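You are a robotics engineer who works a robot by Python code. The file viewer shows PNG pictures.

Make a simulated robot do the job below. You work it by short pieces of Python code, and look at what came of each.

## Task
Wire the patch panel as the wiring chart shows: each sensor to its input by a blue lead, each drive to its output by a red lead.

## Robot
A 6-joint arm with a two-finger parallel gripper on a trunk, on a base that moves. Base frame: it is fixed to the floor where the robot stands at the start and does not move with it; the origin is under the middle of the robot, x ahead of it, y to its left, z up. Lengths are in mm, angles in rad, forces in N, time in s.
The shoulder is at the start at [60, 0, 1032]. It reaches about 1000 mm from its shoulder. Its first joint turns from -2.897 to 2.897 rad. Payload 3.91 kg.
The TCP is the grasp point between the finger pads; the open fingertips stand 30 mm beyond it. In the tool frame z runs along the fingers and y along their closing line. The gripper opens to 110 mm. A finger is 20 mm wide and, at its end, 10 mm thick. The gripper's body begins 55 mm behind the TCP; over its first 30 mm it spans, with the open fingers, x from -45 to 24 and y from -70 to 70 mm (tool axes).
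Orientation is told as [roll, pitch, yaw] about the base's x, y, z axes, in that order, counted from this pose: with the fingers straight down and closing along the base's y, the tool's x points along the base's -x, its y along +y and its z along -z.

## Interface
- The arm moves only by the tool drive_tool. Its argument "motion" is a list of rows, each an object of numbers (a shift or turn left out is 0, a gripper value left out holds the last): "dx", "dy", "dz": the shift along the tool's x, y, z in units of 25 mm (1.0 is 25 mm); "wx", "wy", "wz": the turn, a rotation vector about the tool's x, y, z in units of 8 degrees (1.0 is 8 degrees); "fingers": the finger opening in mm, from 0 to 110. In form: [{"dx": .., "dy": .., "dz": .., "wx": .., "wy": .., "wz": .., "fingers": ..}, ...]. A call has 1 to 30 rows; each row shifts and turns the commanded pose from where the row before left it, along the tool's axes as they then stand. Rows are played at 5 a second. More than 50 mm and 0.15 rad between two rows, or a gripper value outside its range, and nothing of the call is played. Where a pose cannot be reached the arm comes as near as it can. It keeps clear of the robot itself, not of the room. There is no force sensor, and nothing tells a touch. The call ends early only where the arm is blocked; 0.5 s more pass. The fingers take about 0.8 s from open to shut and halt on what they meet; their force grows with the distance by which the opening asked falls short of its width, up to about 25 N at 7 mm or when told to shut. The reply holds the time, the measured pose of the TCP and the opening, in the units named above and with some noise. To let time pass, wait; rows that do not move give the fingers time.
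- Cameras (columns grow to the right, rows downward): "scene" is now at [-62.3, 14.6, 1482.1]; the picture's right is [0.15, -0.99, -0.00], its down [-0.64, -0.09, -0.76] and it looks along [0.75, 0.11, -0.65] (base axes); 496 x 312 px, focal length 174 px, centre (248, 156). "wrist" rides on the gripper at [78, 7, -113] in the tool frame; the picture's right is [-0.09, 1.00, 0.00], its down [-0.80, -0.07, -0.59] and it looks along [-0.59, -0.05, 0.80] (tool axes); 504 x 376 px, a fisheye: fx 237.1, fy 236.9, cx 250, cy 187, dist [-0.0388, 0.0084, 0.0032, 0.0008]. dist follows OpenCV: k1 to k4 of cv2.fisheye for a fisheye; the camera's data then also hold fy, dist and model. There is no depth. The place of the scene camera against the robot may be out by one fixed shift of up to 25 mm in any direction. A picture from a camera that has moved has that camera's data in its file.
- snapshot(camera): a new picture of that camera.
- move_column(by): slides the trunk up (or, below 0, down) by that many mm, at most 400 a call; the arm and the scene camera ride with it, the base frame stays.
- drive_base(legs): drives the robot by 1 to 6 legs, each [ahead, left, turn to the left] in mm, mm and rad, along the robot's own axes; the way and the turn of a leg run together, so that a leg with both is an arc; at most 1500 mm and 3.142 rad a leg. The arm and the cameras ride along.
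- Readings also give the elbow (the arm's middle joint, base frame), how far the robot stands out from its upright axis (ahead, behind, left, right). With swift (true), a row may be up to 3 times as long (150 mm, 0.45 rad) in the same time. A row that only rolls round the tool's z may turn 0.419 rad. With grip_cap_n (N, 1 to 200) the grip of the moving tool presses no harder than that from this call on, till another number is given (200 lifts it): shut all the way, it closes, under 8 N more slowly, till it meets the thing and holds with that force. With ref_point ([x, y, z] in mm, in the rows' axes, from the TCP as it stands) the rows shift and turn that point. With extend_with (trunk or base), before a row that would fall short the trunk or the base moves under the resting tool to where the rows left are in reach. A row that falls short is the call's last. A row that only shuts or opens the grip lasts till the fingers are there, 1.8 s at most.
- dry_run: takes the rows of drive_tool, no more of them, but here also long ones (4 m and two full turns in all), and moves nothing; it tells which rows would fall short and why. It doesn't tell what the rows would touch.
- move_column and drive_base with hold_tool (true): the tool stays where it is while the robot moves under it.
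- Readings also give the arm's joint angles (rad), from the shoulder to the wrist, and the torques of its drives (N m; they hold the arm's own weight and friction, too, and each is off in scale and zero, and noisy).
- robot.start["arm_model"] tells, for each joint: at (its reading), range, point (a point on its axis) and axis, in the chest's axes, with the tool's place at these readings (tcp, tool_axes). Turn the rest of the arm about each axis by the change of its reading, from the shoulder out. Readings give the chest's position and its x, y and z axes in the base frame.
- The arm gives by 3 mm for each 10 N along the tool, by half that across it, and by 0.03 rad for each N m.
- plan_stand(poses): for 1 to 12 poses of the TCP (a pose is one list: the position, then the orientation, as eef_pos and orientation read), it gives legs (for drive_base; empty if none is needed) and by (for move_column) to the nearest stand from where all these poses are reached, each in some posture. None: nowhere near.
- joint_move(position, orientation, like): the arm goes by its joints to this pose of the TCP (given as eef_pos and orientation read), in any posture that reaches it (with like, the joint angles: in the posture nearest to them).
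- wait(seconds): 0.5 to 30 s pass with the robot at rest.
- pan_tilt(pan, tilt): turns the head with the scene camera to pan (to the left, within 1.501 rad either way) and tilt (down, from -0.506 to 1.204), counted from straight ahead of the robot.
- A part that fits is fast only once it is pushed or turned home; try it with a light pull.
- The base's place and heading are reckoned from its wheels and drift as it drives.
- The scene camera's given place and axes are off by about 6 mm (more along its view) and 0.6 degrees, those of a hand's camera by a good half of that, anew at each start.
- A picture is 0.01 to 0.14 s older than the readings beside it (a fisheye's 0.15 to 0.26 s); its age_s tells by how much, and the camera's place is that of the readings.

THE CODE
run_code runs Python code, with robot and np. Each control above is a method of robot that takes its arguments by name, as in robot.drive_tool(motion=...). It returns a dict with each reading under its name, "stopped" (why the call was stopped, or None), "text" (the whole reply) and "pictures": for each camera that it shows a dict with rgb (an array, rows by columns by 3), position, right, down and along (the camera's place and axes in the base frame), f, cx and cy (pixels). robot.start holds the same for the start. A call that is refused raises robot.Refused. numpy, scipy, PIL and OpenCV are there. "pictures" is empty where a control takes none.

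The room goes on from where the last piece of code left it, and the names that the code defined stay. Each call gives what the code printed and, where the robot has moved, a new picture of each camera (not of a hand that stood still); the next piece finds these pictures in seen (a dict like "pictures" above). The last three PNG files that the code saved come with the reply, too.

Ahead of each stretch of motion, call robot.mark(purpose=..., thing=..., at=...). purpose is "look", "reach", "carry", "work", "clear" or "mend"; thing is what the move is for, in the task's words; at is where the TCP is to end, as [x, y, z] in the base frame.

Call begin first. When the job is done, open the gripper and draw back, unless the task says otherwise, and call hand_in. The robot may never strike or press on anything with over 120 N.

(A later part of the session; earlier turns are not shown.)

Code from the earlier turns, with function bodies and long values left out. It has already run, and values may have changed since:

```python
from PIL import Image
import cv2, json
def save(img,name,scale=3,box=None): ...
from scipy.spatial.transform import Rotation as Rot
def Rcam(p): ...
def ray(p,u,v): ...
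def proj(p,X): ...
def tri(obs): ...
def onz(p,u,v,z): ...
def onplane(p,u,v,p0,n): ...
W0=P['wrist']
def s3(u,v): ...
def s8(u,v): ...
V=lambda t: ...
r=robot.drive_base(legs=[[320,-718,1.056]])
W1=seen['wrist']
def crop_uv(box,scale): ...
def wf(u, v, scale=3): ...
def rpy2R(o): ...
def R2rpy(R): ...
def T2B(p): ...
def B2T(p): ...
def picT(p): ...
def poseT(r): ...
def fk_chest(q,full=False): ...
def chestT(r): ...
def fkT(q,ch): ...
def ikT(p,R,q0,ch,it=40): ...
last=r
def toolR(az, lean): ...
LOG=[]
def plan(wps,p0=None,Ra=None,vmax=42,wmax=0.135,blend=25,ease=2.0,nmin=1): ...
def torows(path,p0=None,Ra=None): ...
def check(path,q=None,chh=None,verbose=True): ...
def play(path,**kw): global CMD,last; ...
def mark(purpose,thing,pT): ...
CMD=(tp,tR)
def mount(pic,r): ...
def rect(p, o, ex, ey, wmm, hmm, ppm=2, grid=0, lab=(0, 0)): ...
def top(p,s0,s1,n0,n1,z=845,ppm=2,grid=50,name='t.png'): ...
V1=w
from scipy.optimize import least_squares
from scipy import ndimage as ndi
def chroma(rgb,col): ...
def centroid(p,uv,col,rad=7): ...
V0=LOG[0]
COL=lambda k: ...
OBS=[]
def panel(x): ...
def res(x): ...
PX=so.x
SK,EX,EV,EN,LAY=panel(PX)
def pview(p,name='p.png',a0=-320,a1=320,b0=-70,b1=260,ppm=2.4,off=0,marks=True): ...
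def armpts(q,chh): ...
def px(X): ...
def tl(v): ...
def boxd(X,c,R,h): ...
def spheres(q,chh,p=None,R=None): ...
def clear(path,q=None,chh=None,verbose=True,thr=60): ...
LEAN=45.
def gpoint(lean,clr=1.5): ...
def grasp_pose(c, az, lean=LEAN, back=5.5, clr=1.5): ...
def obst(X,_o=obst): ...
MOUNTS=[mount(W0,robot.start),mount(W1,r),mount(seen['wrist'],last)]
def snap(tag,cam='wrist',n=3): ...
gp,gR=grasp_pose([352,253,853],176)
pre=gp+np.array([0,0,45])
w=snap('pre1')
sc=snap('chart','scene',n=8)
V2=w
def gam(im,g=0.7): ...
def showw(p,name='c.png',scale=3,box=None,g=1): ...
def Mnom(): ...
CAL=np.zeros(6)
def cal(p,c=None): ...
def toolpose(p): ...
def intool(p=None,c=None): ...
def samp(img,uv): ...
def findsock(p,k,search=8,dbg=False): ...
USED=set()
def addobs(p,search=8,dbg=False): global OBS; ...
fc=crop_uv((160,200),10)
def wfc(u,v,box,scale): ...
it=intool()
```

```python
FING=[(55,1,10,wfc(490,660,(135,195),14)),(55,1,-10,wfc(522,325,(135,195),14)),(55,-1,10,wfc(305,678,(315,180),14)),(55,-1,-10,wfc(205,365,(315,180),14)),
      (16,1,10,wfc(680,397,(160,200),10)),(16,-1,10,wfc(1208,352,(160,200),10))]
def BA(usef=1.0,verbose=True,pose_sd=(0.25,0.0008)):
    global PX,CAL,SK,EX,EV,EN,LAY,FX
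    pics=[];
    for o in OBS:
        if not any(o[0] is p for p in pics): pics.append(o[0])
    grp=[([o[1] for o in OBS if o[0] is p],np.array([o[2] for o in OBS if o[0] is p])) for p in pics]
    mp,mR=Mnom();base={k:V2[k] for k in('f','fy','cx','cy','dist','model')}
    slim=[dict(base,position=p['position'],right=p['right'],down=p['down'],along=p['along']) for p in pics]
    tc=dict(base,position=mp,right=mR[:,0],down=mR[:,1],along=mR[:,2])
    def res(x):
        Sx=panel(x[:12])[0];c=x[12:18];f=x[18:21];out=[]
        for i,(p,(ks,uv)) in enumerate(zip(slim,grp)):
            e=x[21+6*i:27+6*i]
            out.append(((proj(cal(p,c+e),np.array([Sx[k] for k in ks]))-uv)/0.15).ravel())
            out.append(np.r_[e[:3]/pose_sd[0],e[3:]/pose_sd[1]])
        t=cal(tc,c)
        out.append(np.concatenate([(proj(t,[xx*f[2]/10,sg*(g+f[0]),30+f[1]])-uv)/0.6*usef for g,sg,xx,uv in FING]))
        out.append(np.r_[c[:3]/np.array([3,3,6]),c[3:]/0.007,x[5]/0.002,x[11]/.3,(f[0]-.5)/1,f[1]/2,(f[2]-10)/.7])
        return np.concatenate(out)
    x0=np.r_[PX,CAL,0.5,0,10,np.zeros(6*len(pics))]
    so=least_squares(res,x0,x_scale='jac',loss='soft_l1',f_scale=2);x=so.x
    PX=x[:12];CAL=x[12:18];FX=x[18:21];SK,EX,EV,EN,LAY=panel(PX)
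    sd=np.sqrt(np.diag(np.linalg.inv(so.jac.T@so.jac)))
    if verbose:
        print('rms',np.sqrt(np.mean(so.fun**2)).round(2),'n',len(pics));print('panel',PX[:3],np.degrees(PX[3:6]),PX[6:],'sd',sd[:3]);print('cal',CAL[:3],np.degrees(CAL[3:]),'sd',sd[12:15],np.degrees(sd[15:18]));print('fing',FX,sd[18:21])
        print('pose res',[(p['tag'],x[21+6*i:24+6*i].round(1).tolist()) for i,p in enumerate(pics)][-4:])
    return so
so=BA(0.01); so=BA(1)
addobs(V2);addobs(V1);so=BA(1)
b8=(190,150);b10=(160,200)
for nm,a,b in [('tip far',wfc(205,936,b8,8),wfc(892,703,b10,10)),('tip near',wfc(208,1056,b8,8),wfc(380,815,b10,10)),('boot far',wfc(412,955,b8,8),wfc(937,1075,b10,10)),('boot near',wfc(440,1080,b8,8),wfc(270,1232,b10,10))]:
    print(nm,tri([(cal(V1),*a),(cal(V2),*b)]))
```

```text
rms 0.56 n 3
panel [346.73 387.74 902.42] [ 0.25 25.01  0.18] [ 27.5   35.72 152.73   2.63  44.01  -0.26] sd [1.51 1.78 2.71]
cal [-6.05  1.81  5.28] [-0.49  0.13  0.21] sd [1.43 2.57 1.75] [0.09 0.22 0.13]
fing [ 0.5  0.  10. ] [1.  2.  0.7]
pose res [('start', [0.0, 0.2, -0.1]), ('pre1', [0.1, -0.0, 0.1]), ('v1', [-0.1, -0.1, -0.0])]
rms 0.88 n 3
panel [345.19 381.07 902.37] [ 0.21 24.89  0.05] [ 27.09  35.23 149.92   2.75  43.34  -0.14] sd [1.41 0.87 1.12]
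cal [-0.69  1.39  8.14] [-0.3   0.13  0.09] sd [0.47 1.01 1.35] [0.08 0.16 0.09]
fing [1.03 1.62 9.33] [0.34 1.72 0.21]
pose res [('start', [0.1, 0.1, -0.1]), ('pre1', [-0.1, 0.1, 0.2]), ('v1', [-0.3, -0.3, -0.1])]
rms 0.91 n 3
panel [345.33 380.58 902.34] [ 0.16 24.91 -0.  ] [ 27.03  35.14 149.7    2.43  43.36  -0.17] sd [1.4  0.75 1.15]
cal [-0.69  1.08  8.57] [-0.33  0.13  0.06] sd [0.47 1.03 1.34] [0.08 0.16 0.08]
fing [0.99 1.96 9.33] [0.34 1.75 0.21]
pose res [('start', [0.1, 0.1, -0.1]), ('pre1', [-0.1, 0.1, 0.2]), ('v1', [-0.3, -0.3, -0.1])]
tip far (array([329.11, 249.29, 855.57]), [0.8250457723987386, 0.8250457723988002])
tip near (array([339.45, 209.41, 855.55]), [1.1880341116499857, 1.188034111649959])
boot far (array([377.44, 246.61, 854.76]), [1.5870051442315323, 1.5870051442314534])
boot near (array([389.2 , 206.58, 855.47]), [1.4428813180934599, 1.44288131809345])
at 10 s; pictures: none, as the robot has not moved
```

```python
DIM=dict(r=6.,L=26.,rb0=4.3,rb1=3.,Lb=10.,rp=2.,Lp=12.,rc=2.)
def circ(c,d,r,n=20):
    e1=np.cross(d,[0.13,0.21,1.]);e1/=np.linalg.norm(e1);e2=np.cross(d,e1);t=np.linspace(0,2*np.pi,n,endpoint=False)
    return c+r*(np.cos(t)[:,None]*e1+np.sin(t)[:,None]*e2)
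def parts(F,d,D):
    # F: centre of the body's front face, d: direction of the pin
    b=F-D['L']*d;e=b-D['Lb']*d
    return [('pin',np.r_[circ(F,d,D['rp']),circ(F+(D['Lp']-1)*d,d,D['rp']),circ(F+D['Lp']*d,d,D['rp']*.6)],F+6*d),
            ('body',np.r_[circ(F,d,D['r']),circ(b,d,D['r'])],F-13*d),
            ('boot',np.r_[circ(b,d,D['rb0']),circ(e,d,D['rb1'])],b-5*d),
            ('cable',np.r_[circ(e,d,D['rc']),circ(e-14*d,d,D['rc'])],e-7*d)]
SS=8
def render(pc,F,d,D,box,sig,bgpolys=()):
    x0,y0,x1,y1=box;lab=np.zeros(((y1-y0)*SS,(x1-x0)*SS),np.uint8)
    def fill(X,val):
        uv=proj(pc,X);h=cv2.convexHull(uv.astype(np.float32))[:,0].astype(float)
        cv2.fillConvexPoly(lab,np.round((((h-[x0,y0])+.5)*SS-.5)*16).astype(np.int32),val,8,4)
    for X in bgpolys: fill(X,5)
    ps=parts(F,d,D);order=[0,1,2,3] if (F-pc['position'])@d>13 else [3,2,1,0]
    for i in order: fill(ps[i][1],i+1)
    out=[]
    for v in range(1,6):
        m=(lab==v).astype(np.float32).reshape(y1-y0,SS,x1-x0,SS).mean((1,3));out.append(cv2.GaussianBlur(m,(0,0),sig))
    return np.array(out)
def roi(pc,F,d,D,pad=5):
    ps=parts(F,d,D);uv=proj(pc,np.r_[ps[0][1],ps[1][1],ps[2][1],circ(F-(D['L']+D['Lb']+4)*d,d,2)])
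    lo=np.floor(uv.min(0)-pad-3).astype(int);hi=np.ceil(uv.max(0)+pad+3).astype(int)
    box=(max(lo[0],0),max(lo[1],0),min(hi[0],504),min(hi[1],376))
    m=np.zeros((box[3]-box[1],box[2]-box[0]),np.uint8);cv2.fillConvexPoly(m,np.round(cv2.convexHull((uv-box[:2]).astype(np.float32))[:,0]).astype(np.int32),1)
    m=cv2.dilate(m,cv2.getStructuringElement(cv2.MORPH_ELLIPSE,(2*pad+1,2*pad+1)))
    return box,m>0
def resid(p,pc,F,d,D,box,m,col,sig=1.3,bg=(),wl=0.35):
    L=render(pc,F,d,D,box,sig,bg);img=p['frgb'][box[1]:box[3],box[0]:box[2]]
    Y=np.stack([chroma(img,col)[m],wl*img.mean(-1)[m]],-1)
    A=np.c_[np.ones(m.sum()),L[:,m].T];co=np.linalg.solve(A.T@A+1e-2*np.eye(6),A.T@Y)
    return (A@co-Y).ravel()
def gn(fun,x0,steps,it=8):
    x=np.array(x0,float);r0=fun(x);lam=1e-3
    for _ in range(it):
        J=np.array([(fun(x+s*e)-fun(x-s*e))/2 for s,e in zip(steps,np.eye(len(x)))]).T
        H=J.T@J;ok=False
        for _ in range(5):
            dx=-np.linalg.solve(H+lam*np.diag(np.diag(H))+1e-9*np.eye(len(x)),J.T@r0)*steps;r1=fun(x+dx)
            if r1@r1<r0@r0: x=x+dx;r0=r1;lam/=3;ok=True;break
            lam*=8
        if not ok or np.abs(dx/steps).max()<.05: break
    return x,np.sqrt(np.mean(r0**2))
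def dirv(az,el=0): a=np.radians(az);e=np.radians(el);return np.array([np.cos(a)*np.cos(e),np.sin(a)*np.cos(e),np.sin(e)])
def overlay(p,pc,plugs,name='o.png',scale=10,pad=22,extra=(),g=.7):
    uv=np.concatenate([proj(pc,x[1]) for F,d in plugs for x in parts(F,d,DIM)[:3]]);uv=np.array([503,375])-uv
    lo=np.maximum(np.floor(uv.min(0)-pad),0).astype(int);hi=np.minimum(np.ceil(uv.max(0)+pad),[504,376]).astype(int)
    im=gam(p['rgb'][::-1,::-1],g)[lo[1]:hi[1],lo[0]:hi[0]];im=cv2.resize(im,None,fx=scale,fy=scale,interpolation=cv2.INTER_CUBIC);im0=im.copy()
    f=lambda X:((np.array([503,375])-proj(pc,X)-lo+.5)*scale).astype(np.float32)
    for F,d in plugs:
        for x in parts(F,d,DIM)[:3]: cv2.polylines(im,[cv2.convexHull(f(x[1])).astype(np.int32)],True,(255,255,0),1,cv2.LINE_AA)
    for X in extra: cv2.polylines(im,[f(X).astype(np.int32)],True,(0,255,0),1,cv2.LINE_AA)
    im=np.concatenate([im0,im],1)
    if name: Image.fromarray(im).save(name)
    return im
pl0=[(np.array([341,248.6,855.3]),176.8),(np.array([351.5,208.7,855.3]),176.8)]
views=[(V1,cal(V1)),(V2,cal(V2))]
keys=['r','L','rb0','rb1','Lb','Lp','rc']
R_=[[roi(pc,F,dirv(a),DIM) for p,pc in views] for F,a in pl0]
def fun(x):
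    D=dict(DIM,**dict(zip(keys,x[10:17])));out=[]
    for i in range(2):
        for j,(p,pc) in enumerate(views):
            out.append(resid(p,pc,x[4*i:4*i+3]+(np.r_[x[8:10],0] if j==0 else 0),dirv(x[4*i+3]),D,*R_[i][j],'b',x[17]))
    return np.r_[np.concatenate(out),x[8]*30,x[9]*1]
x,e=gn(fun,np.r_[pl0[0][0],pl0[0][1],pl0[1][0],pl0[1][1],0,0,[DIM[k] for k in keys],1.3],np.array([.4,.3,.3,1]*2+[.4,.4]+[.2,.5,.2,.2,.5,.5,.2,.1]),12)
print(x,e); DIM.update(dict(zip(keys,x[10:17])))
overlay(V2,cal(V2),[(x[0:3],dirv(x[3])),(x[4:7],dirv(x[7]))],'o1.png',8,10);overlay(V1,cal(V1),[(x[0:3]+np.r_[x[8:10],0],dirv(x[3])),(x[4:7]+np.r_[x[8:10],0],dirv(x[7]))],'o2.png',14,10);
```

```text
[340.88 247.7  852.79 176.38 352.07 206.58 853.25 177.89  -0.42   6.53   5.24  26.7    4.88   7.44  10.48  14.04   1.95   1.67] 5.832729061224528
at 10 s; pictures: o1.png, o2.png
```

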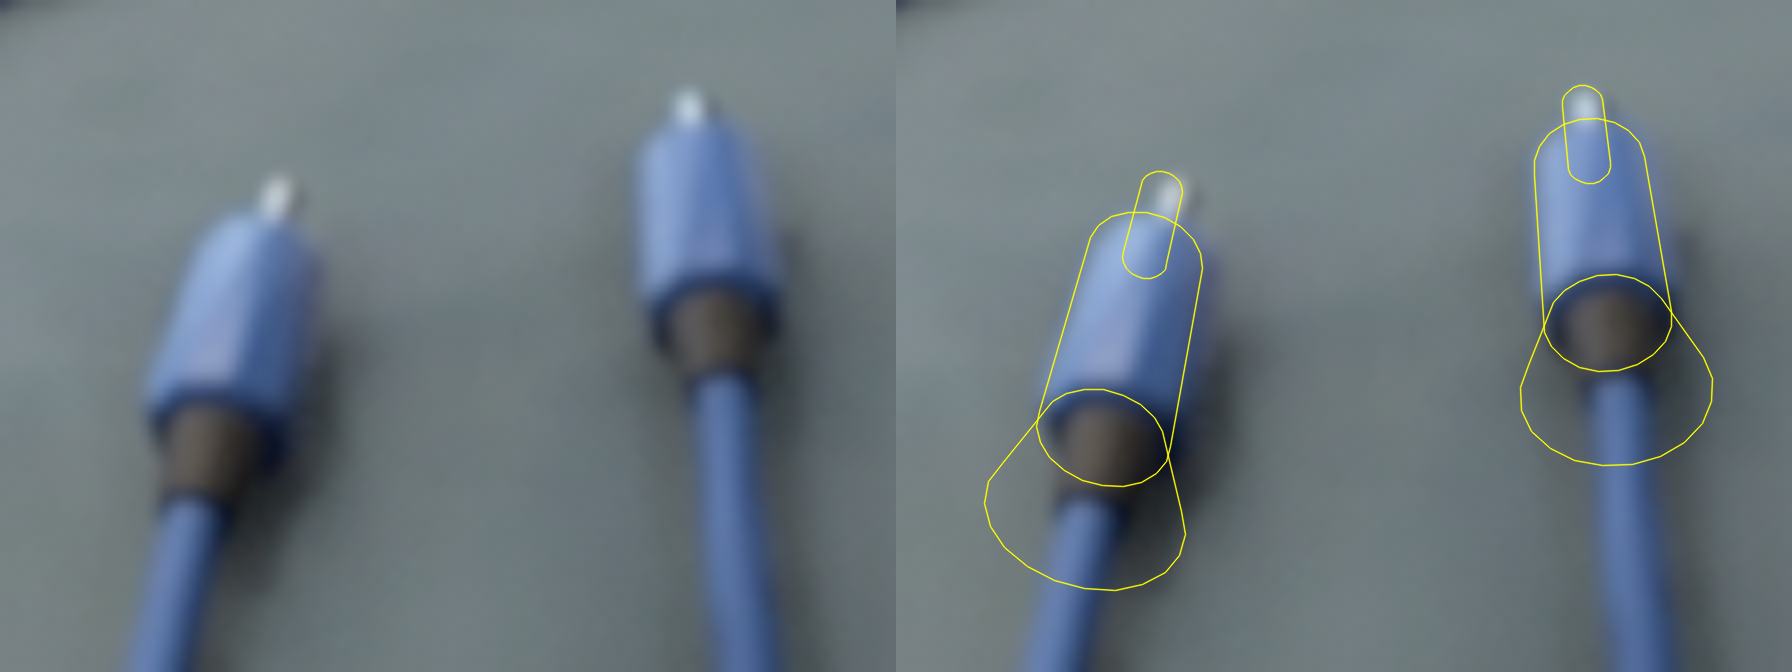

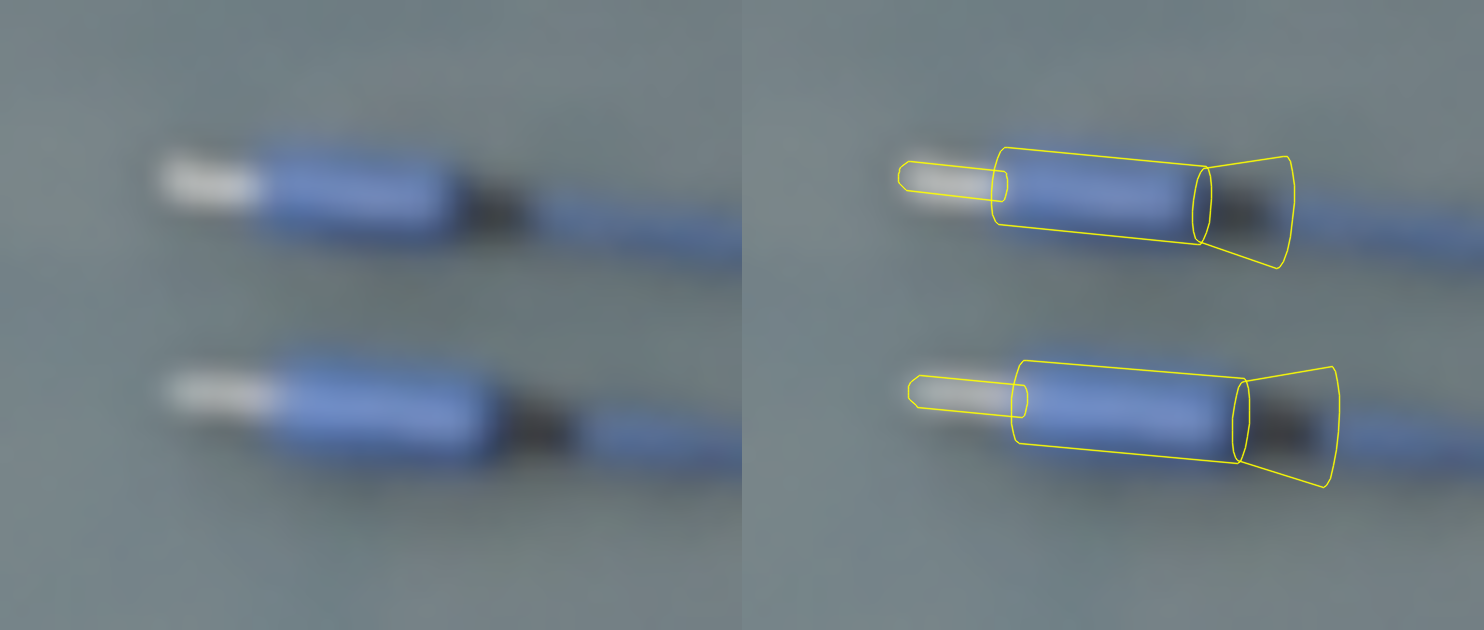

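```python
DIM=dict(r=5.7,L=26.,rb0=4.2,rb1=2.8,Lb=10.,rp=2.,Lp=13.,rc=2.)
ZP=855.0
def fitplug(p,F0,az0,col,z=None,wl=0.12,sig=1.45):
    pc=cal(p);z=ZP if z is None else z;x=np.array([F0[0],F0[1],az0],float)
    for pad,sg in((8,3.),(5,sig)):
        box,m=roi(pc,np.r_[x[:2],z],dirv(x[2]),DIM,pad)
        if sg>2:
            q=dict(p,frgb=cv2.GaussianBlur(p['frgb'],(0,0),2.6))
        else: q=p
        x,e=gn(lambda x:resid(q,pc,np.r_[x[:2],z],dirv(x[2]),DIM,box,m,col,sg,wl=wl),x,np.array([.4,.4,1.2]))
    return np.r_[x[:2],z],x[2],e
F,az,e=fitplug(V2,[342,248],176,'b');print(F,az,e)
def grasp_pose(F,az,lean=LEAN,back=18.,clr=1.5):
    d=dirv(az);R=toolR(az,lean);G=gpoint(lean,clr)
    return np.asarray(F)-back*d-R@G,R
gp,gR=grasp_pose(F,az);print(gp)
play(plan([(gp+np.array([0,0,16]),gR,26)],vmax=20))
V3=snap('pre2');print(addobs(V3));so=BA()
for z in(852,854,856,858):
    print(z,[ (fitplug(p,F0,177,'b',z)) for p in (V2,V3) for F0 in([342,248],)])
F,az,e=fitplug(V3,[342,248],176,'b')
overlay(V3,cal(V3),[(F,dirv(az))],'o1.png',8,30);
```

```text
[344.49 247.56 855.  ] 176.15902587015648 5.042856806048653
[376.56 245.41 878.78]
t 11.3 at [375.97 244.75 894.9 ] err [-0.59 -0.66  0.12] rot err deg [ 0.1   0.31 -0.25] gap 26.1 q [0.129, 0.92, 0.0, 1.279, 0.867, 1.19, -2.093]
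{'F': [1.8, -3.5], 'S': [2.0, -3.4], 'R': [2.0, -3.5], 'N': [2.0, -3.5], 'M': [2.3, -3.8], 's5': [2.0, -3.5]}
rms 1.31 n 4
panel [345.82 380.37 901.51] [ 0.17 24.97 -0.05] [ 27.06  35.23 149.7    2.49  43.37  -0.14] sd [1.41 0.71 1.22]
cal [-0.5   1.1   8.56] [-0.31  0.07  0.02] sd [0.47 1.04 1.34] [0.08 0.16 0.08]
fing [1.02 2.09 9.33] [0.34 1.77 0.21]
pose res [('start', [0.1, 0.1, -0.1]), ('pre1', [0.1, -0.6, -0.2]), ('v1', [-0.3, -0.3, -0.1]), ('pre2', [-0.2, 2.2, 0.6])]
852 [(array([340.1, 247.9, 852. ]), np.float64(176.16238967425173), np.float64(4.7801429837915554)), (array([346.17, 246.07, 852.  ]), np.float64(176.36113878774216), np.float64(5.3905854260409285))]
854 [(array([343.11, 247.69, 854.  ]), np.float64(176.13639183143482), np.float64(4.933416733927869)), (array([350.41, 245.68, 854.  ]), np.float64(176.28331000991466), np.float64(5.566153710678157))]
856 [(array([346.1 , 247.48, 856.  ]), np.float64(176.09153413052036), np.float64(5.2274015526655235)), (array([335.34, 245.12, 856.  ]), np.float64(178.38235575337728), np.float64(7.6327605050931915))]
858 [(array([349.07, 247.29, 858.  ]), np.float64(175.95947730573363), np.float64(5.573654868542358)), (array([339.48, 244.42, 858.  ]), np.float64(178.89028372141308), np.float64(7.2253654143858785))]
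at 11 s; pictures: scene, wrist, o1.png
```

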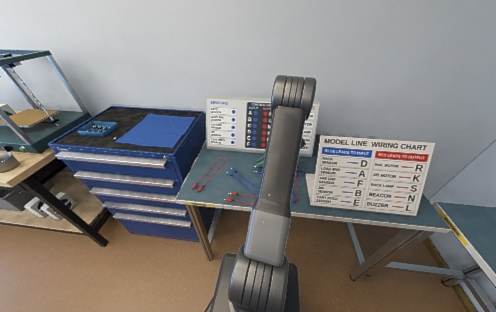

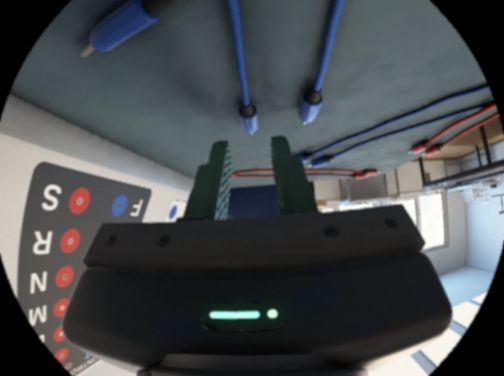

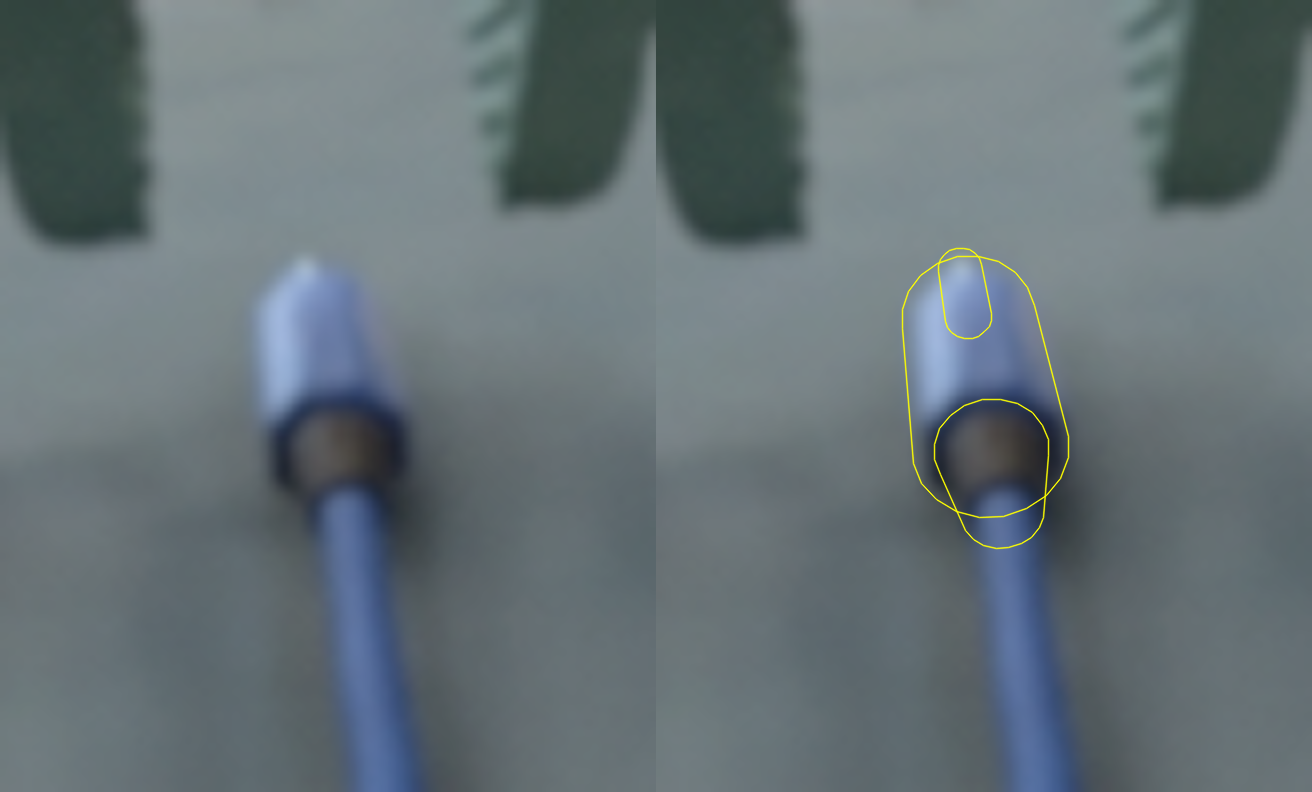

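```python
def offs(p): 
    return {k:f[1].round(2).tolist() for k in SK if k not in USED for f in [findsock(p,k)] if f}
print(V3['position'],offs(V3))
a=snap('t1');print(a['position'],a['age_s'],offs(a))
last=robot.wait(seconds=0.5);print(last['clock'],poseT(last)[0])
b=snap('t2');print(b['position'],b['age_s'],offs(b))
print(toolpose(b)[0],CMD[0],np.degrees(Rot.from_matrix(toolpose(b)[1]@CMD[1].T).as_rotvec()))
print(toolpose(V2)[0],V2['cmd'][0],np.degrees(Rot.from_matrix(toolpose(V2)[1]@V2['cmd'][1].T).as_rotvec()))
```

```text
[510.85 228.21 917.5 ] {'F': [1.33, -2.6], 'S': [1.38, -2.51], 'R': [1.35, -2.58], 'N': [1.32, -2.54], 'M': [1.68, -2.78], 's5': [1.56, -2.59]}
[510.85 228.21 917.5 ] 0.22 {'F': [1.36, -2.6], 'S': [1.37, -2.51], 'R': [1.36, -2.59], 'N': [1.33, -2.53], 'M': [1.66, -2.77], 's5': [1.49, -2.62]}
11.8 [375.84 244.79 895.1 ]
[510.66 228.33 917.8 ] 0.229 {'F': [-0.15, 0.18], 'S': [-0.01, 0.28], 'R': [-0.04, 0.24], 'N': [-0.03, 0.32], 'M': [0.34, 0.01], 's5': [-0.11, 0.07]}
[375.86 244.9  895.05] [376.56 245.41 894.78] [ 0.05  0.28 -0.24]
[370.88 250.88 920.95] [371.59 251.63 921.78] [-0.27  0.15 -0.19]
at 12 s; pictures: scene, wrist
```

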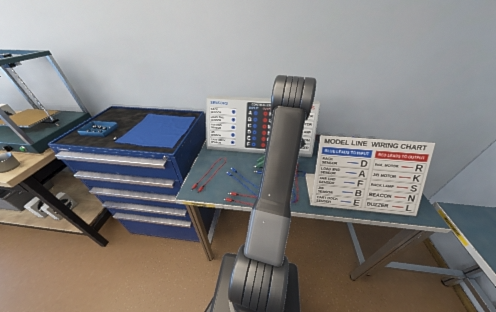

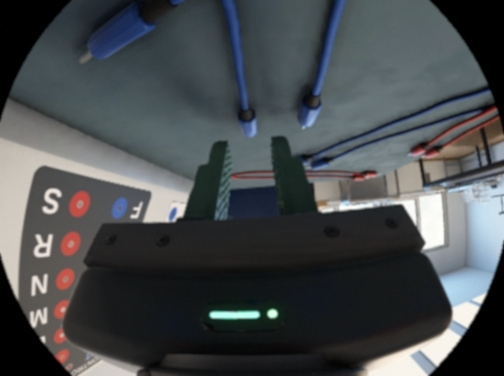

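```python
OBS=[o for o in OBS if o[0] is not V3]; V3=b
for p in (V0,V1,V2): p['psd']=(1.2,0.003)
import inspect
def BA(usef=1.0,verbose=True,pose_sd=(0.3,0.0008)):
    global PX,CAL,SK,EX,EV,EN,LAY,FX
    pics=[];
    for o in OBS:
        if not any(o[0] is p for p in pics): pics.append(o[0])
    grp=[([o[1] for o in OBS if o[0] is p],np.array([o[2] for o in OBS if o[0] is p])) for p in pics]
    mp,mR=Mnom();base={k:V2[k] for k in('f','fy','cx','cy','dist','model')}
    slim=[dict(base,position=p['position'],right=p['right'],down=p['down'],along=p['along']) for p in pics]
    sds=[p.get('psd',pose_sd) for p in pics]
    tc=dict(base,position=mp,right=mR[:,0],down=mR[:,1],along=mR[:,2])
    def res(x):
        Sx=panel(x[:12])[0];c=x[12:18];f=x[18:21];out=[]
        for i,(p,(ks,uv)) in enumerate(zip(slim,grp)):
            e=x[21+6*i:27+6*i]
            out.append(((proj(cal(p,c+e),np.array([Sx[k] for k in ks]))-uv)/0.15).ravel())
            out.append(np.r_[e[:3]/sds[i][0],e[3:]/sds[i][1]])
        t=cal(tc,c)
        out.append(np.concatenate([(proj(t,[xx*f[2]/10,sg*(g+f[0]),30+f[1]])-uv)/0.6*usef for g,sg,xx,uv in FING]))
        out.append(np.r_[c[:3]/np.array([3,3,6]),c[3:]/0.007,x[5]/0.002,x[11]/.3,(f[0]-.5)/1,f[1]/1.5,(f[2]-10)/.7])
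        return np.concatenate(out)
    x0=np.r_[PX,CAL,0.5,0,10,np.zeros(6*len(pics))]
    so=least_squares(res,x0,x_scale='jac',loss='soft_l1',f_scale=2);x=so.x
    PX=x[:12];CAL=x[12:18];FX=x[18:21];SK,EX,EV,EN,LAY=panel(PX)
    sd=np.sqrt(np.diag(np.linalg.inv(so.jac.T@so.jac)))
    for i,p in enumerate(pics): p['dpose']=x[21+6*i:27+6*i]
    if verbose:
        print('rms',np.sqrt(np.mean(so.fun**2)).round(2),'n',len(pics));print('panel',PX[:3],np.degrees(PX[3:6]),PX[6:],'sd',sd[:3]);print('cal',CAL[:3],np.degrees(CAL[3:]),'sd',sd[12:15],np.degrees(sd[15:18]));print('fing',FX,sd[18:21])
        print('pose res',[(p['tag'],x[21+6*i:24+6*i].round(1).tolist()) for i,p in enumerate(pics)][-5:])
    return so
def cal(p,c=None):
    c=CAL+p.get('dpose',0) if c is None else c
    q={k:v for k,v in p.items()};R=Rcam(p)
    q['position']=p['position']+R@c[:3]; R2=R@Rot.from_rotvec(c[3:6]).as_matrix(); q['right'],q['down'],q['along']=R2.T
    return q
def intool(p=None):
    mp,mR=Mnom();q=dict(p or V2);q['position']=mp;q['right'],q['down'],q['along']=mR.T; return cal(q,CAL)
print(addobs(V3));so=BA()
for z in(852,853,854,855,856):
    print(z,[ np.r_[f[0][:2],f[1],f[2]] for p in (V1,V2,V3) for F0 in([342+(z-853)*1.5,247],) for f in [fitplug(p,F0,177,'b',z)]])
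for z in(852,853,854,855,856):
    print(z,[ np.r_[f[0][:2],f[1],f[2]] for p in (V1,V2,V3) for F0 in([352+(z-853)*1.5,207],) for f in [fitplug(p,F0,177,'b',z)]])
showw(V3,'c.png',8,(160,210,310,310),.7);showw(V3,'d.png',8,(330,290,450,376),.7)
```

```text
{'F': [-0.1, 0.2], 'S': [-0.0, 0.3], 'R': [-0.0, 0.2], 'N': [-0.0, 0.3], 'M': [0.3, 0.0], 's5': [-0.1, 0.1]}
rms 0.45 n 4
panel [348.3  379.34 903.3 ] [-0.13 25.03 -0.06] [ 26.98  35.01 149.65   2.47  43.24  -0.11] sd [1.51 0.92 1.01]
cal [0.12 2.18 7.06] [-0.35 -0.1   0.06] sd [0.63 0.84 1.32] [0.11 0.21 0.13]
fing [1.02 0.19 9.31] [0.34 1.33 0.21]
pose res [('start', [0.2, 0.2, -0.1]), ('pre1', [-0.1, -0.5, -0.4]), ('v1', [-0.9, -0.8, -0.5]), ('t2', [-0.0, 0.1, 0.1])]
852 [array([345.61, 252.94, 174.99,   2.05]), array([339.98, 247.46, 176.09,   4.83]), array([337.45, 247.81, 176.4 ,   4.94])]
853 [array([345.88, 251.81, 174.91,   2.05]), array([341.48, 247.38, 176.03,   4.78]), array([339.57, 247.57, 176.38,   4.9 ])]
854 [array([346.2 , 250.67, 174.92,   2.04]), array([342.99, 247.26, 176.05,   4.86]), array([341.75, 247.34, 176.33,   4.88])]
855 [array([346.48, 249.56, 174.75,   2.05]), array([344.53, 247.15, 176.04,   4.92]), array([343.99, 247.1 , 176.29,   4.94])]
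856 [array([346.82, 248.41, 174.74,   2.06]), array([345.99, 247.05, 176.01,   5.04]), array([346.15, 246.87, 176.24,   4.96])]
852 [array([356.13, 212.41, 175.82,   2.2 ]), array([350.7 , 205.34, 177.7 ,   5.8 ]), array([348.44, 205.17, 177.65,   5.91])]
853 [array([356.41, 211.43, 175.73,   2.2 ]), array([352.09, 205.71, 177.61,   5.78]), array([350.34, 205.57, 177.67,   5.8 ])]
854 [array([356.67, 210.4 , 175.82,   2.2 ]), array([353.44, 206.02, 177.67,   5.8 ]), array([352.34, 205.83, 177.78,   5.78])]
855 [array([356.97, 209.43, 175.75,   2.24]), array([354.85, 206.36, 177.67,   5.84]), array([354.35, 206.35, 177.64,   5.72])]
856 [array([357.24, 208.4 , 175.74,   2.25]), array([356.24, 206.67, 177.72,   5.96]), array([356.34, 206.72, 177.65,   5.74])]
at 12 s; pictures: c.png, d.png
```

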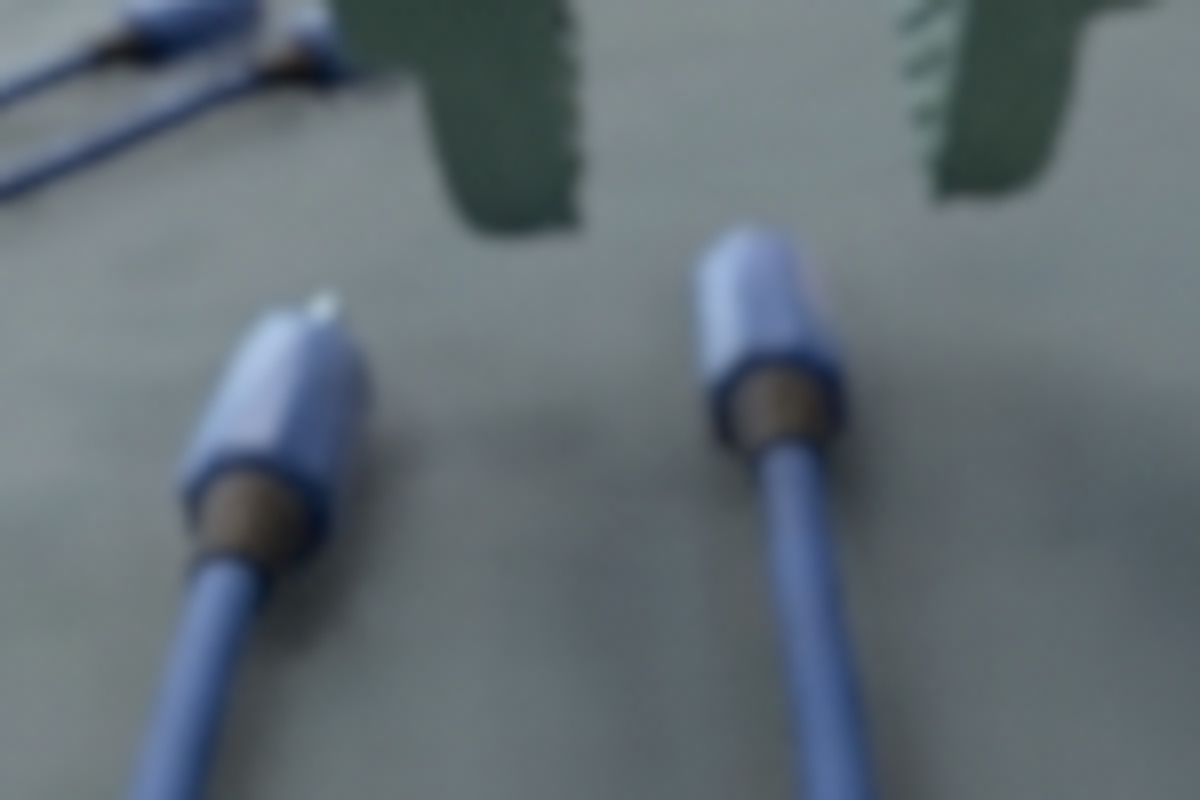

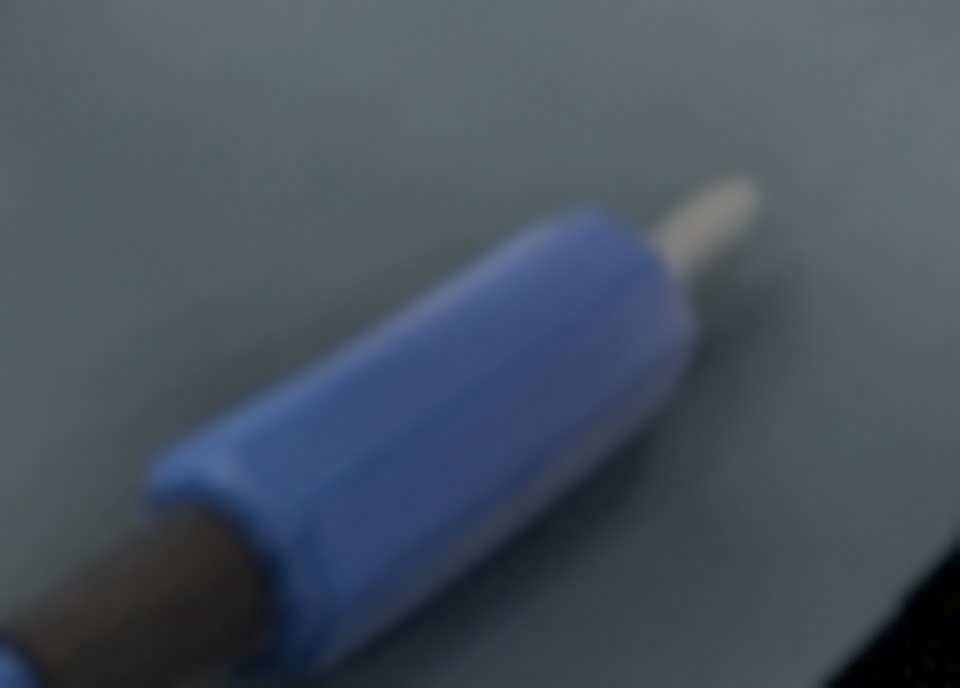

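```python
ZP=856.;ZT=850.
F,az,e=fitplug(V3,[455,298],103,'b');print(F,az,e)
overlay(V3,cal(V3),[(F,dirv(az))],'o1.png',6,10)
F,az,e=fitplug(V3,[346,247],176,'b');print(F,az,e)
gp,gR=grasp_pose(F,az,clr=1.2);print(gp)
path=plan([(gp,gR,None)],vmax=12,ease=1.5)+[(gp,gR,0)]
play(path)
last=robot.wait(seconds=0.5)
G1=snap('grip1');print(last['finger_gap'],toolpose(G1)[0]-gp)
overlay(G1,cal(G1),[(F,dirv(az))],'o2.png',8,30);
```

```text
[452.32 299.79 856.  ] 104.08885953250511 11.155301692817952
[346.13 246.88 856.  ] 176.24157780499846 4.989244230362817
[378.2  244.77 879.48]
t 13.5 at [377.16 244.28 880.9 ] err [-1.04 -0.49  1.42] rot err deg [0.02 0.26 0.21] gap 10.1 q [0.133, 0.948, 0.0, 1.278, 0.871, 1.183, -2.119]
10.1 [-1.58 -1.44  1.55]
at 14 s; pictures: scene, wrist, o1.png, o2.png
```

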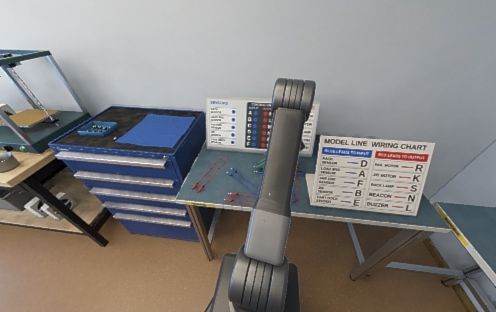

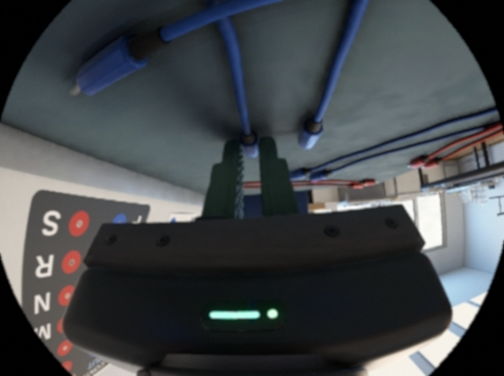

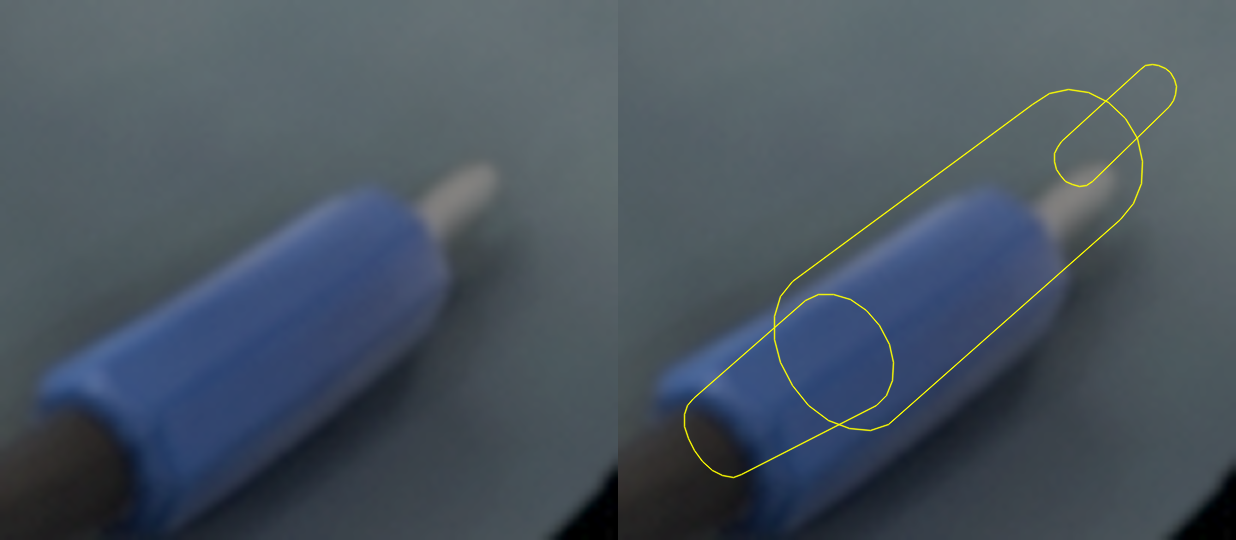

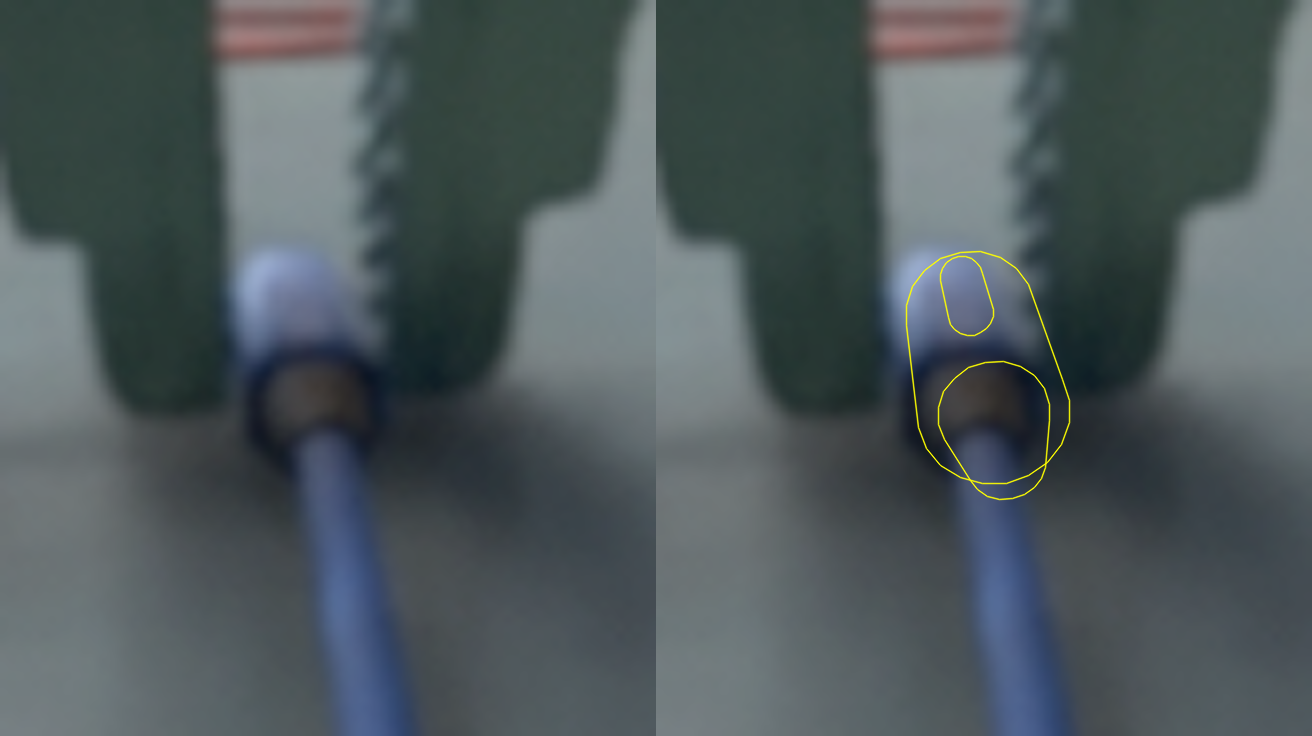

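```python
print(last['text'])
Fa,aza,e=fitplug(V3,[456,290],103,'b');print(Fa,aza,e)
Fb,azb,e=fitplug(G1,[456,290],103,'b');print(Fb,azb,e)
overlay(V3,cal(V3),[(Fa,dirv(aza))],'o1.png',6,10);overlay(G1,cal(G1),[(Fb,dirv(azb))],'o2.png',6,10)
print(addobs(G1));so=BA()
showw(G1,'c.png',8,(310,270,450,376),.6)
```

```text
clock: 14.0
eef_pos: [895.6, 86.0, 880.9]
orientation: [0.0, -0.79, 2.563]
finger_gap: 10.1
joint angles: [0.133, 0.948, 0.0, 1.278, 0.871, 1.183, -2.119]
joint torques: [0.47, -24.14, 0.73, -6.45, 0.09, 0.43, 0.02]
elbow: [843.2, -145.4, 1323.0]
trunk travel left (down, up): [-447.0, 93.0]
robot x, y, heading: [614.1, -445.0, 1.034]
stands out: [686.0, 280.0, 280.0, 280.0]
chest position: [615.1, -446.4, 1032.2]
chest axes: [[0.5115, 0.8593, -0.0016], [-0.8593, 0.5115, 0.0003], [0.0011, 0.0013, 1.0]]
head pan, tilt: [0.148, 0.707]
[456.33 288.41 856.  ] 103.8631304477052 5.6031678760460615
[454.98 289.24 856.  ] 102.64097018428164 5.3382129773862035
{'S': [-1.2, 1.1], 'R': [-1.3, 1.3], 'N': [-1.1, 1.5], 'L': [-1.8, 2.1]}
rms 0.51 n 5
panel [348.39 379.13 903.84] [-0.09 24.97 -0.05] [ 26.95  34.96 149.46   2.49  43.19  -0.08] sd [1.48 0.85 1.  ]
cal [0.04 2.07 6.96] [-0.39 -0.11  0.06] sd [0.63 0.83 1.31] [0.1  0.21 0.12]
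fing [1.02 0.15 9.32] [0.34 1.32 0.21]
pose res [('start', [0.3, 0.2, -0.1]), ('pre1', [-0.0, -0.1, -0.3]), ('v1', [-0.9, -0.8, -0.3]), ('t2', [0.1, 0.5, 0.2]), ('grip1', [-0.2, -0.4, -0.1])]
at 14 s; pictures: o1.png, o2.png, c.png
```

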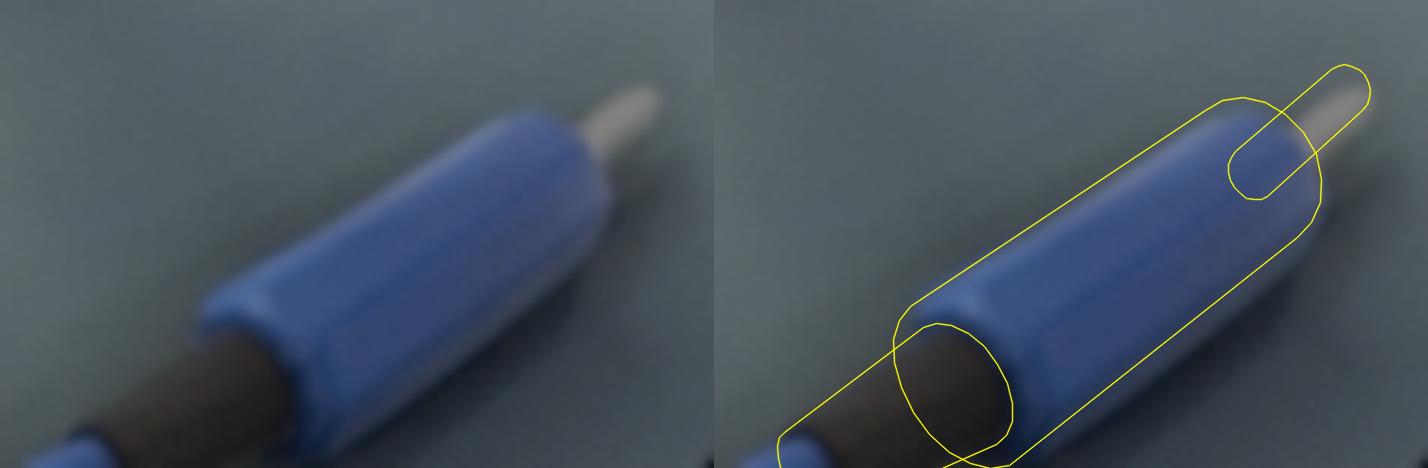

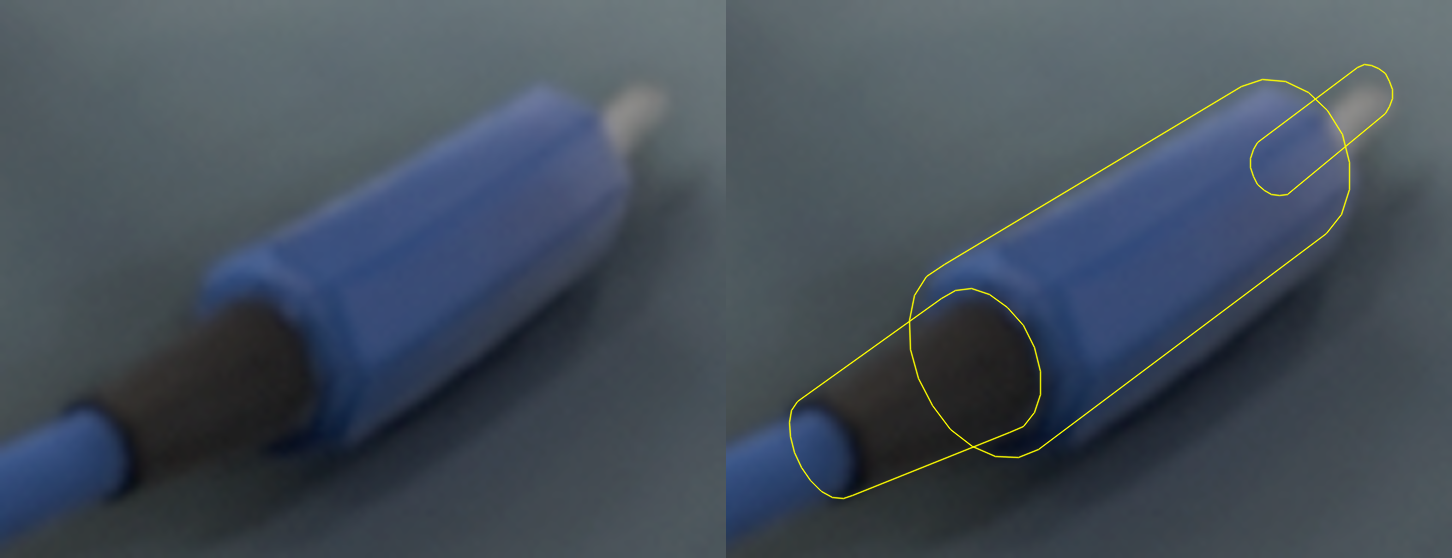

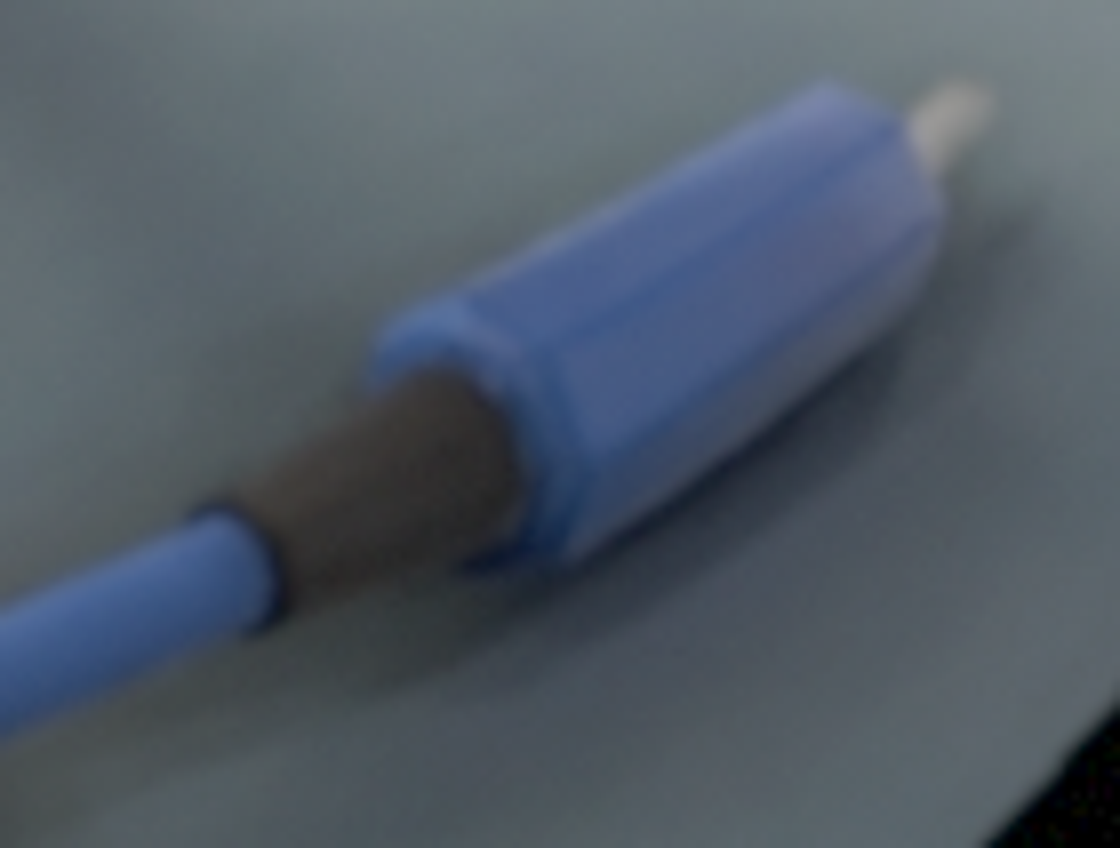

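```python
DIM=dict(r=5.9,L=26.,rb0=4.0,rb1=2.7,Lb=10.,rp=1.9,Lp=12.5,rc=2.)
def toolcal(p):
    # tool pose that goes with the picture's corrected camera pose
    pc=cal(p);it=intool();R=Rcam(pc)@Rcam(it).T; return pc['position']-R@it['position'],R
Fg,azg,e=fitplug(G1,[345.5,245.5],176,'b');tp_,tR_=toolcal(G1)
HF=tR_.T@(Fg-tp_);HD=tR_.T@dirv(azg);print(Fg,azg,e,'in hand',HF,HD)
print('expected from pre-grasp fit',tR_.T@(F-tp_))
HF=tR_.T@(F-tp_);HF[1]=0;HD=np.array([-1,0,1])/np.sqrt(2)
def ins_pose(k,dist,phi=0,HF_=None,HD_=None,off=(0,0)):
    # dist: from the pin's tip to the panel face (negative = inside); phi>0: the hand leans to the right
    hf=HF if HF_ is None else HF_;hd=HD if HD_ is None else HD_
    y=np.array([0,1.,0]);y=y-(y@hd)*hd;y/=np.linalg.norm(y);At=np.array([hd,y,np.cross(hd,y)]).T
    yw=-EX*np.cos(np.radians(phi))+EV*np.sin(np.radians(phi));Aw=np.array([-EN,yw,np.cross(-EN,yw)]).T
    R=Aw@At.T;return SK[k]+off[0]*EX+off[1]*EV+(dist+DIM['Lp'])*EN-R@hf,R
sp,sR=ins_pose('F',55);print(sp,sR)
path=plan([(CMD[0]+[0,0,30],CMD[1],None,25),(sp,sR)])
qs,_,_=clear(path); clear([ins_pose('F',-12.5)+(None,)],q=qs[-1]);
```

```text
[343.36 245.35 856.  ] 176.83872013538738 5.9036825830329045 in hand [-6.09  0.24 41.14] [-0.7   0.01  0.71]
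expected from pre-grasp fit [-4.21 -1.46 39.25]
[321.29 300.57 967.75] [[-0.   -1.    0.  ]
 [-0.94  0.    0.34]
 [-0.34 -0.   -0.94]]
rows 15 ik err 0.0002 max dq [0.05 0.04 0.   0.03 0.17 0.09 0.29] 
 qmin [-0.28  0.7   0.    1.27 -0.14  0.57 -2.11] 
 qmax [0.13 0.94 0.   1.45 0.86 1.19 0.36] 
 qend [-0.28  0.72  0.    1.41 -0.14  0.67  0.36]
 clear {'table': (36, 'cam', 0)}
rows 1 ik err 0.0001 max dq 0 
 qmin [-0.26  0.87  0.    1.21 -0.12  0.72  0.32] 
 qmax [-0.26  0.87  0.    1.21 -0.12  0.72  0.32] 
 qend [-0.26  0.87  0.    1.21 -0.12  0.72  0.32]
 clear {'panel': (38, 'body', 0)}
at 14 s; pictures: none, as the robot has not moved
```

```python
READ=[]
def rest(t=0.5):
    global last
    last=robot.wait(seconds=t);READ.append(last)
mark('carry','blue lead to input F',ins_pose('F',-12.5)[0])
play(path);rest()
w=snap('F55');print(addobs(w));so=BA();showw(w)
def inhand_world(p,hf=None,hd=None):
    t,R=toolcal(p);return t+R@(HF if hf is None else hf),R@(HD if hd is None else hd)
def ring(k,r=11): 
    t=np.linspace(0,2*np.pi,30,endpoint=False);return SK[k]+r*(np.cos(t)[:,None]*EX+np.sin(t)[:,None]*EV)
overlay(w,cal(w),[inhand_world(w)],'o2.png',9,30,extra=[ring('F'),ring('F',2)]);
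```

```text
t 17.5 at [321.09 300.06 968.4 ] err [-0.2  -0.51  0.65] rot err deg [ 0.02 -0.01  0.1 ] gap 10.1 q [-0.284, 0.721, 0.0, 1.408, -0.141, 0.679, 0.36]
{'F': [-0.3, 1.8], 'E': [-0.5, 1.3], 'S': [-0.7, 1.8], 's5': [0.6, 1.4], 'd5': [-2.1, 2.2]}
rms 0.55 n 6
panel [348.6  380.81 903.91] [-0.04 25.03 -0.06] [ 27.17  35.27 150.45   2.6   43.43  -0.12] sd [0.44 0.51 0.78]
cal [-0.14  2.21  5.3 ] [-0.34 -0.13  0.15] sd [0.48 0.71 0.74] [0.09 0.16 0.1 ]
fing [1.38 0.02 9.41] [0.29 1.23 0.2 ]
pose res [('pre1', [-0.5, 0.2, -0.1]), ('v1', [-1.2, -0.3, -0.6]), ('t2', [-0.0, 0.6, 0.2]), ('grip1', [-0.3, -0.4, -0.1]), ('F55', [-0.1, -0.3, -0.2])]
at 18 s; pictures: scene, wrist, c.png, o2.png
```

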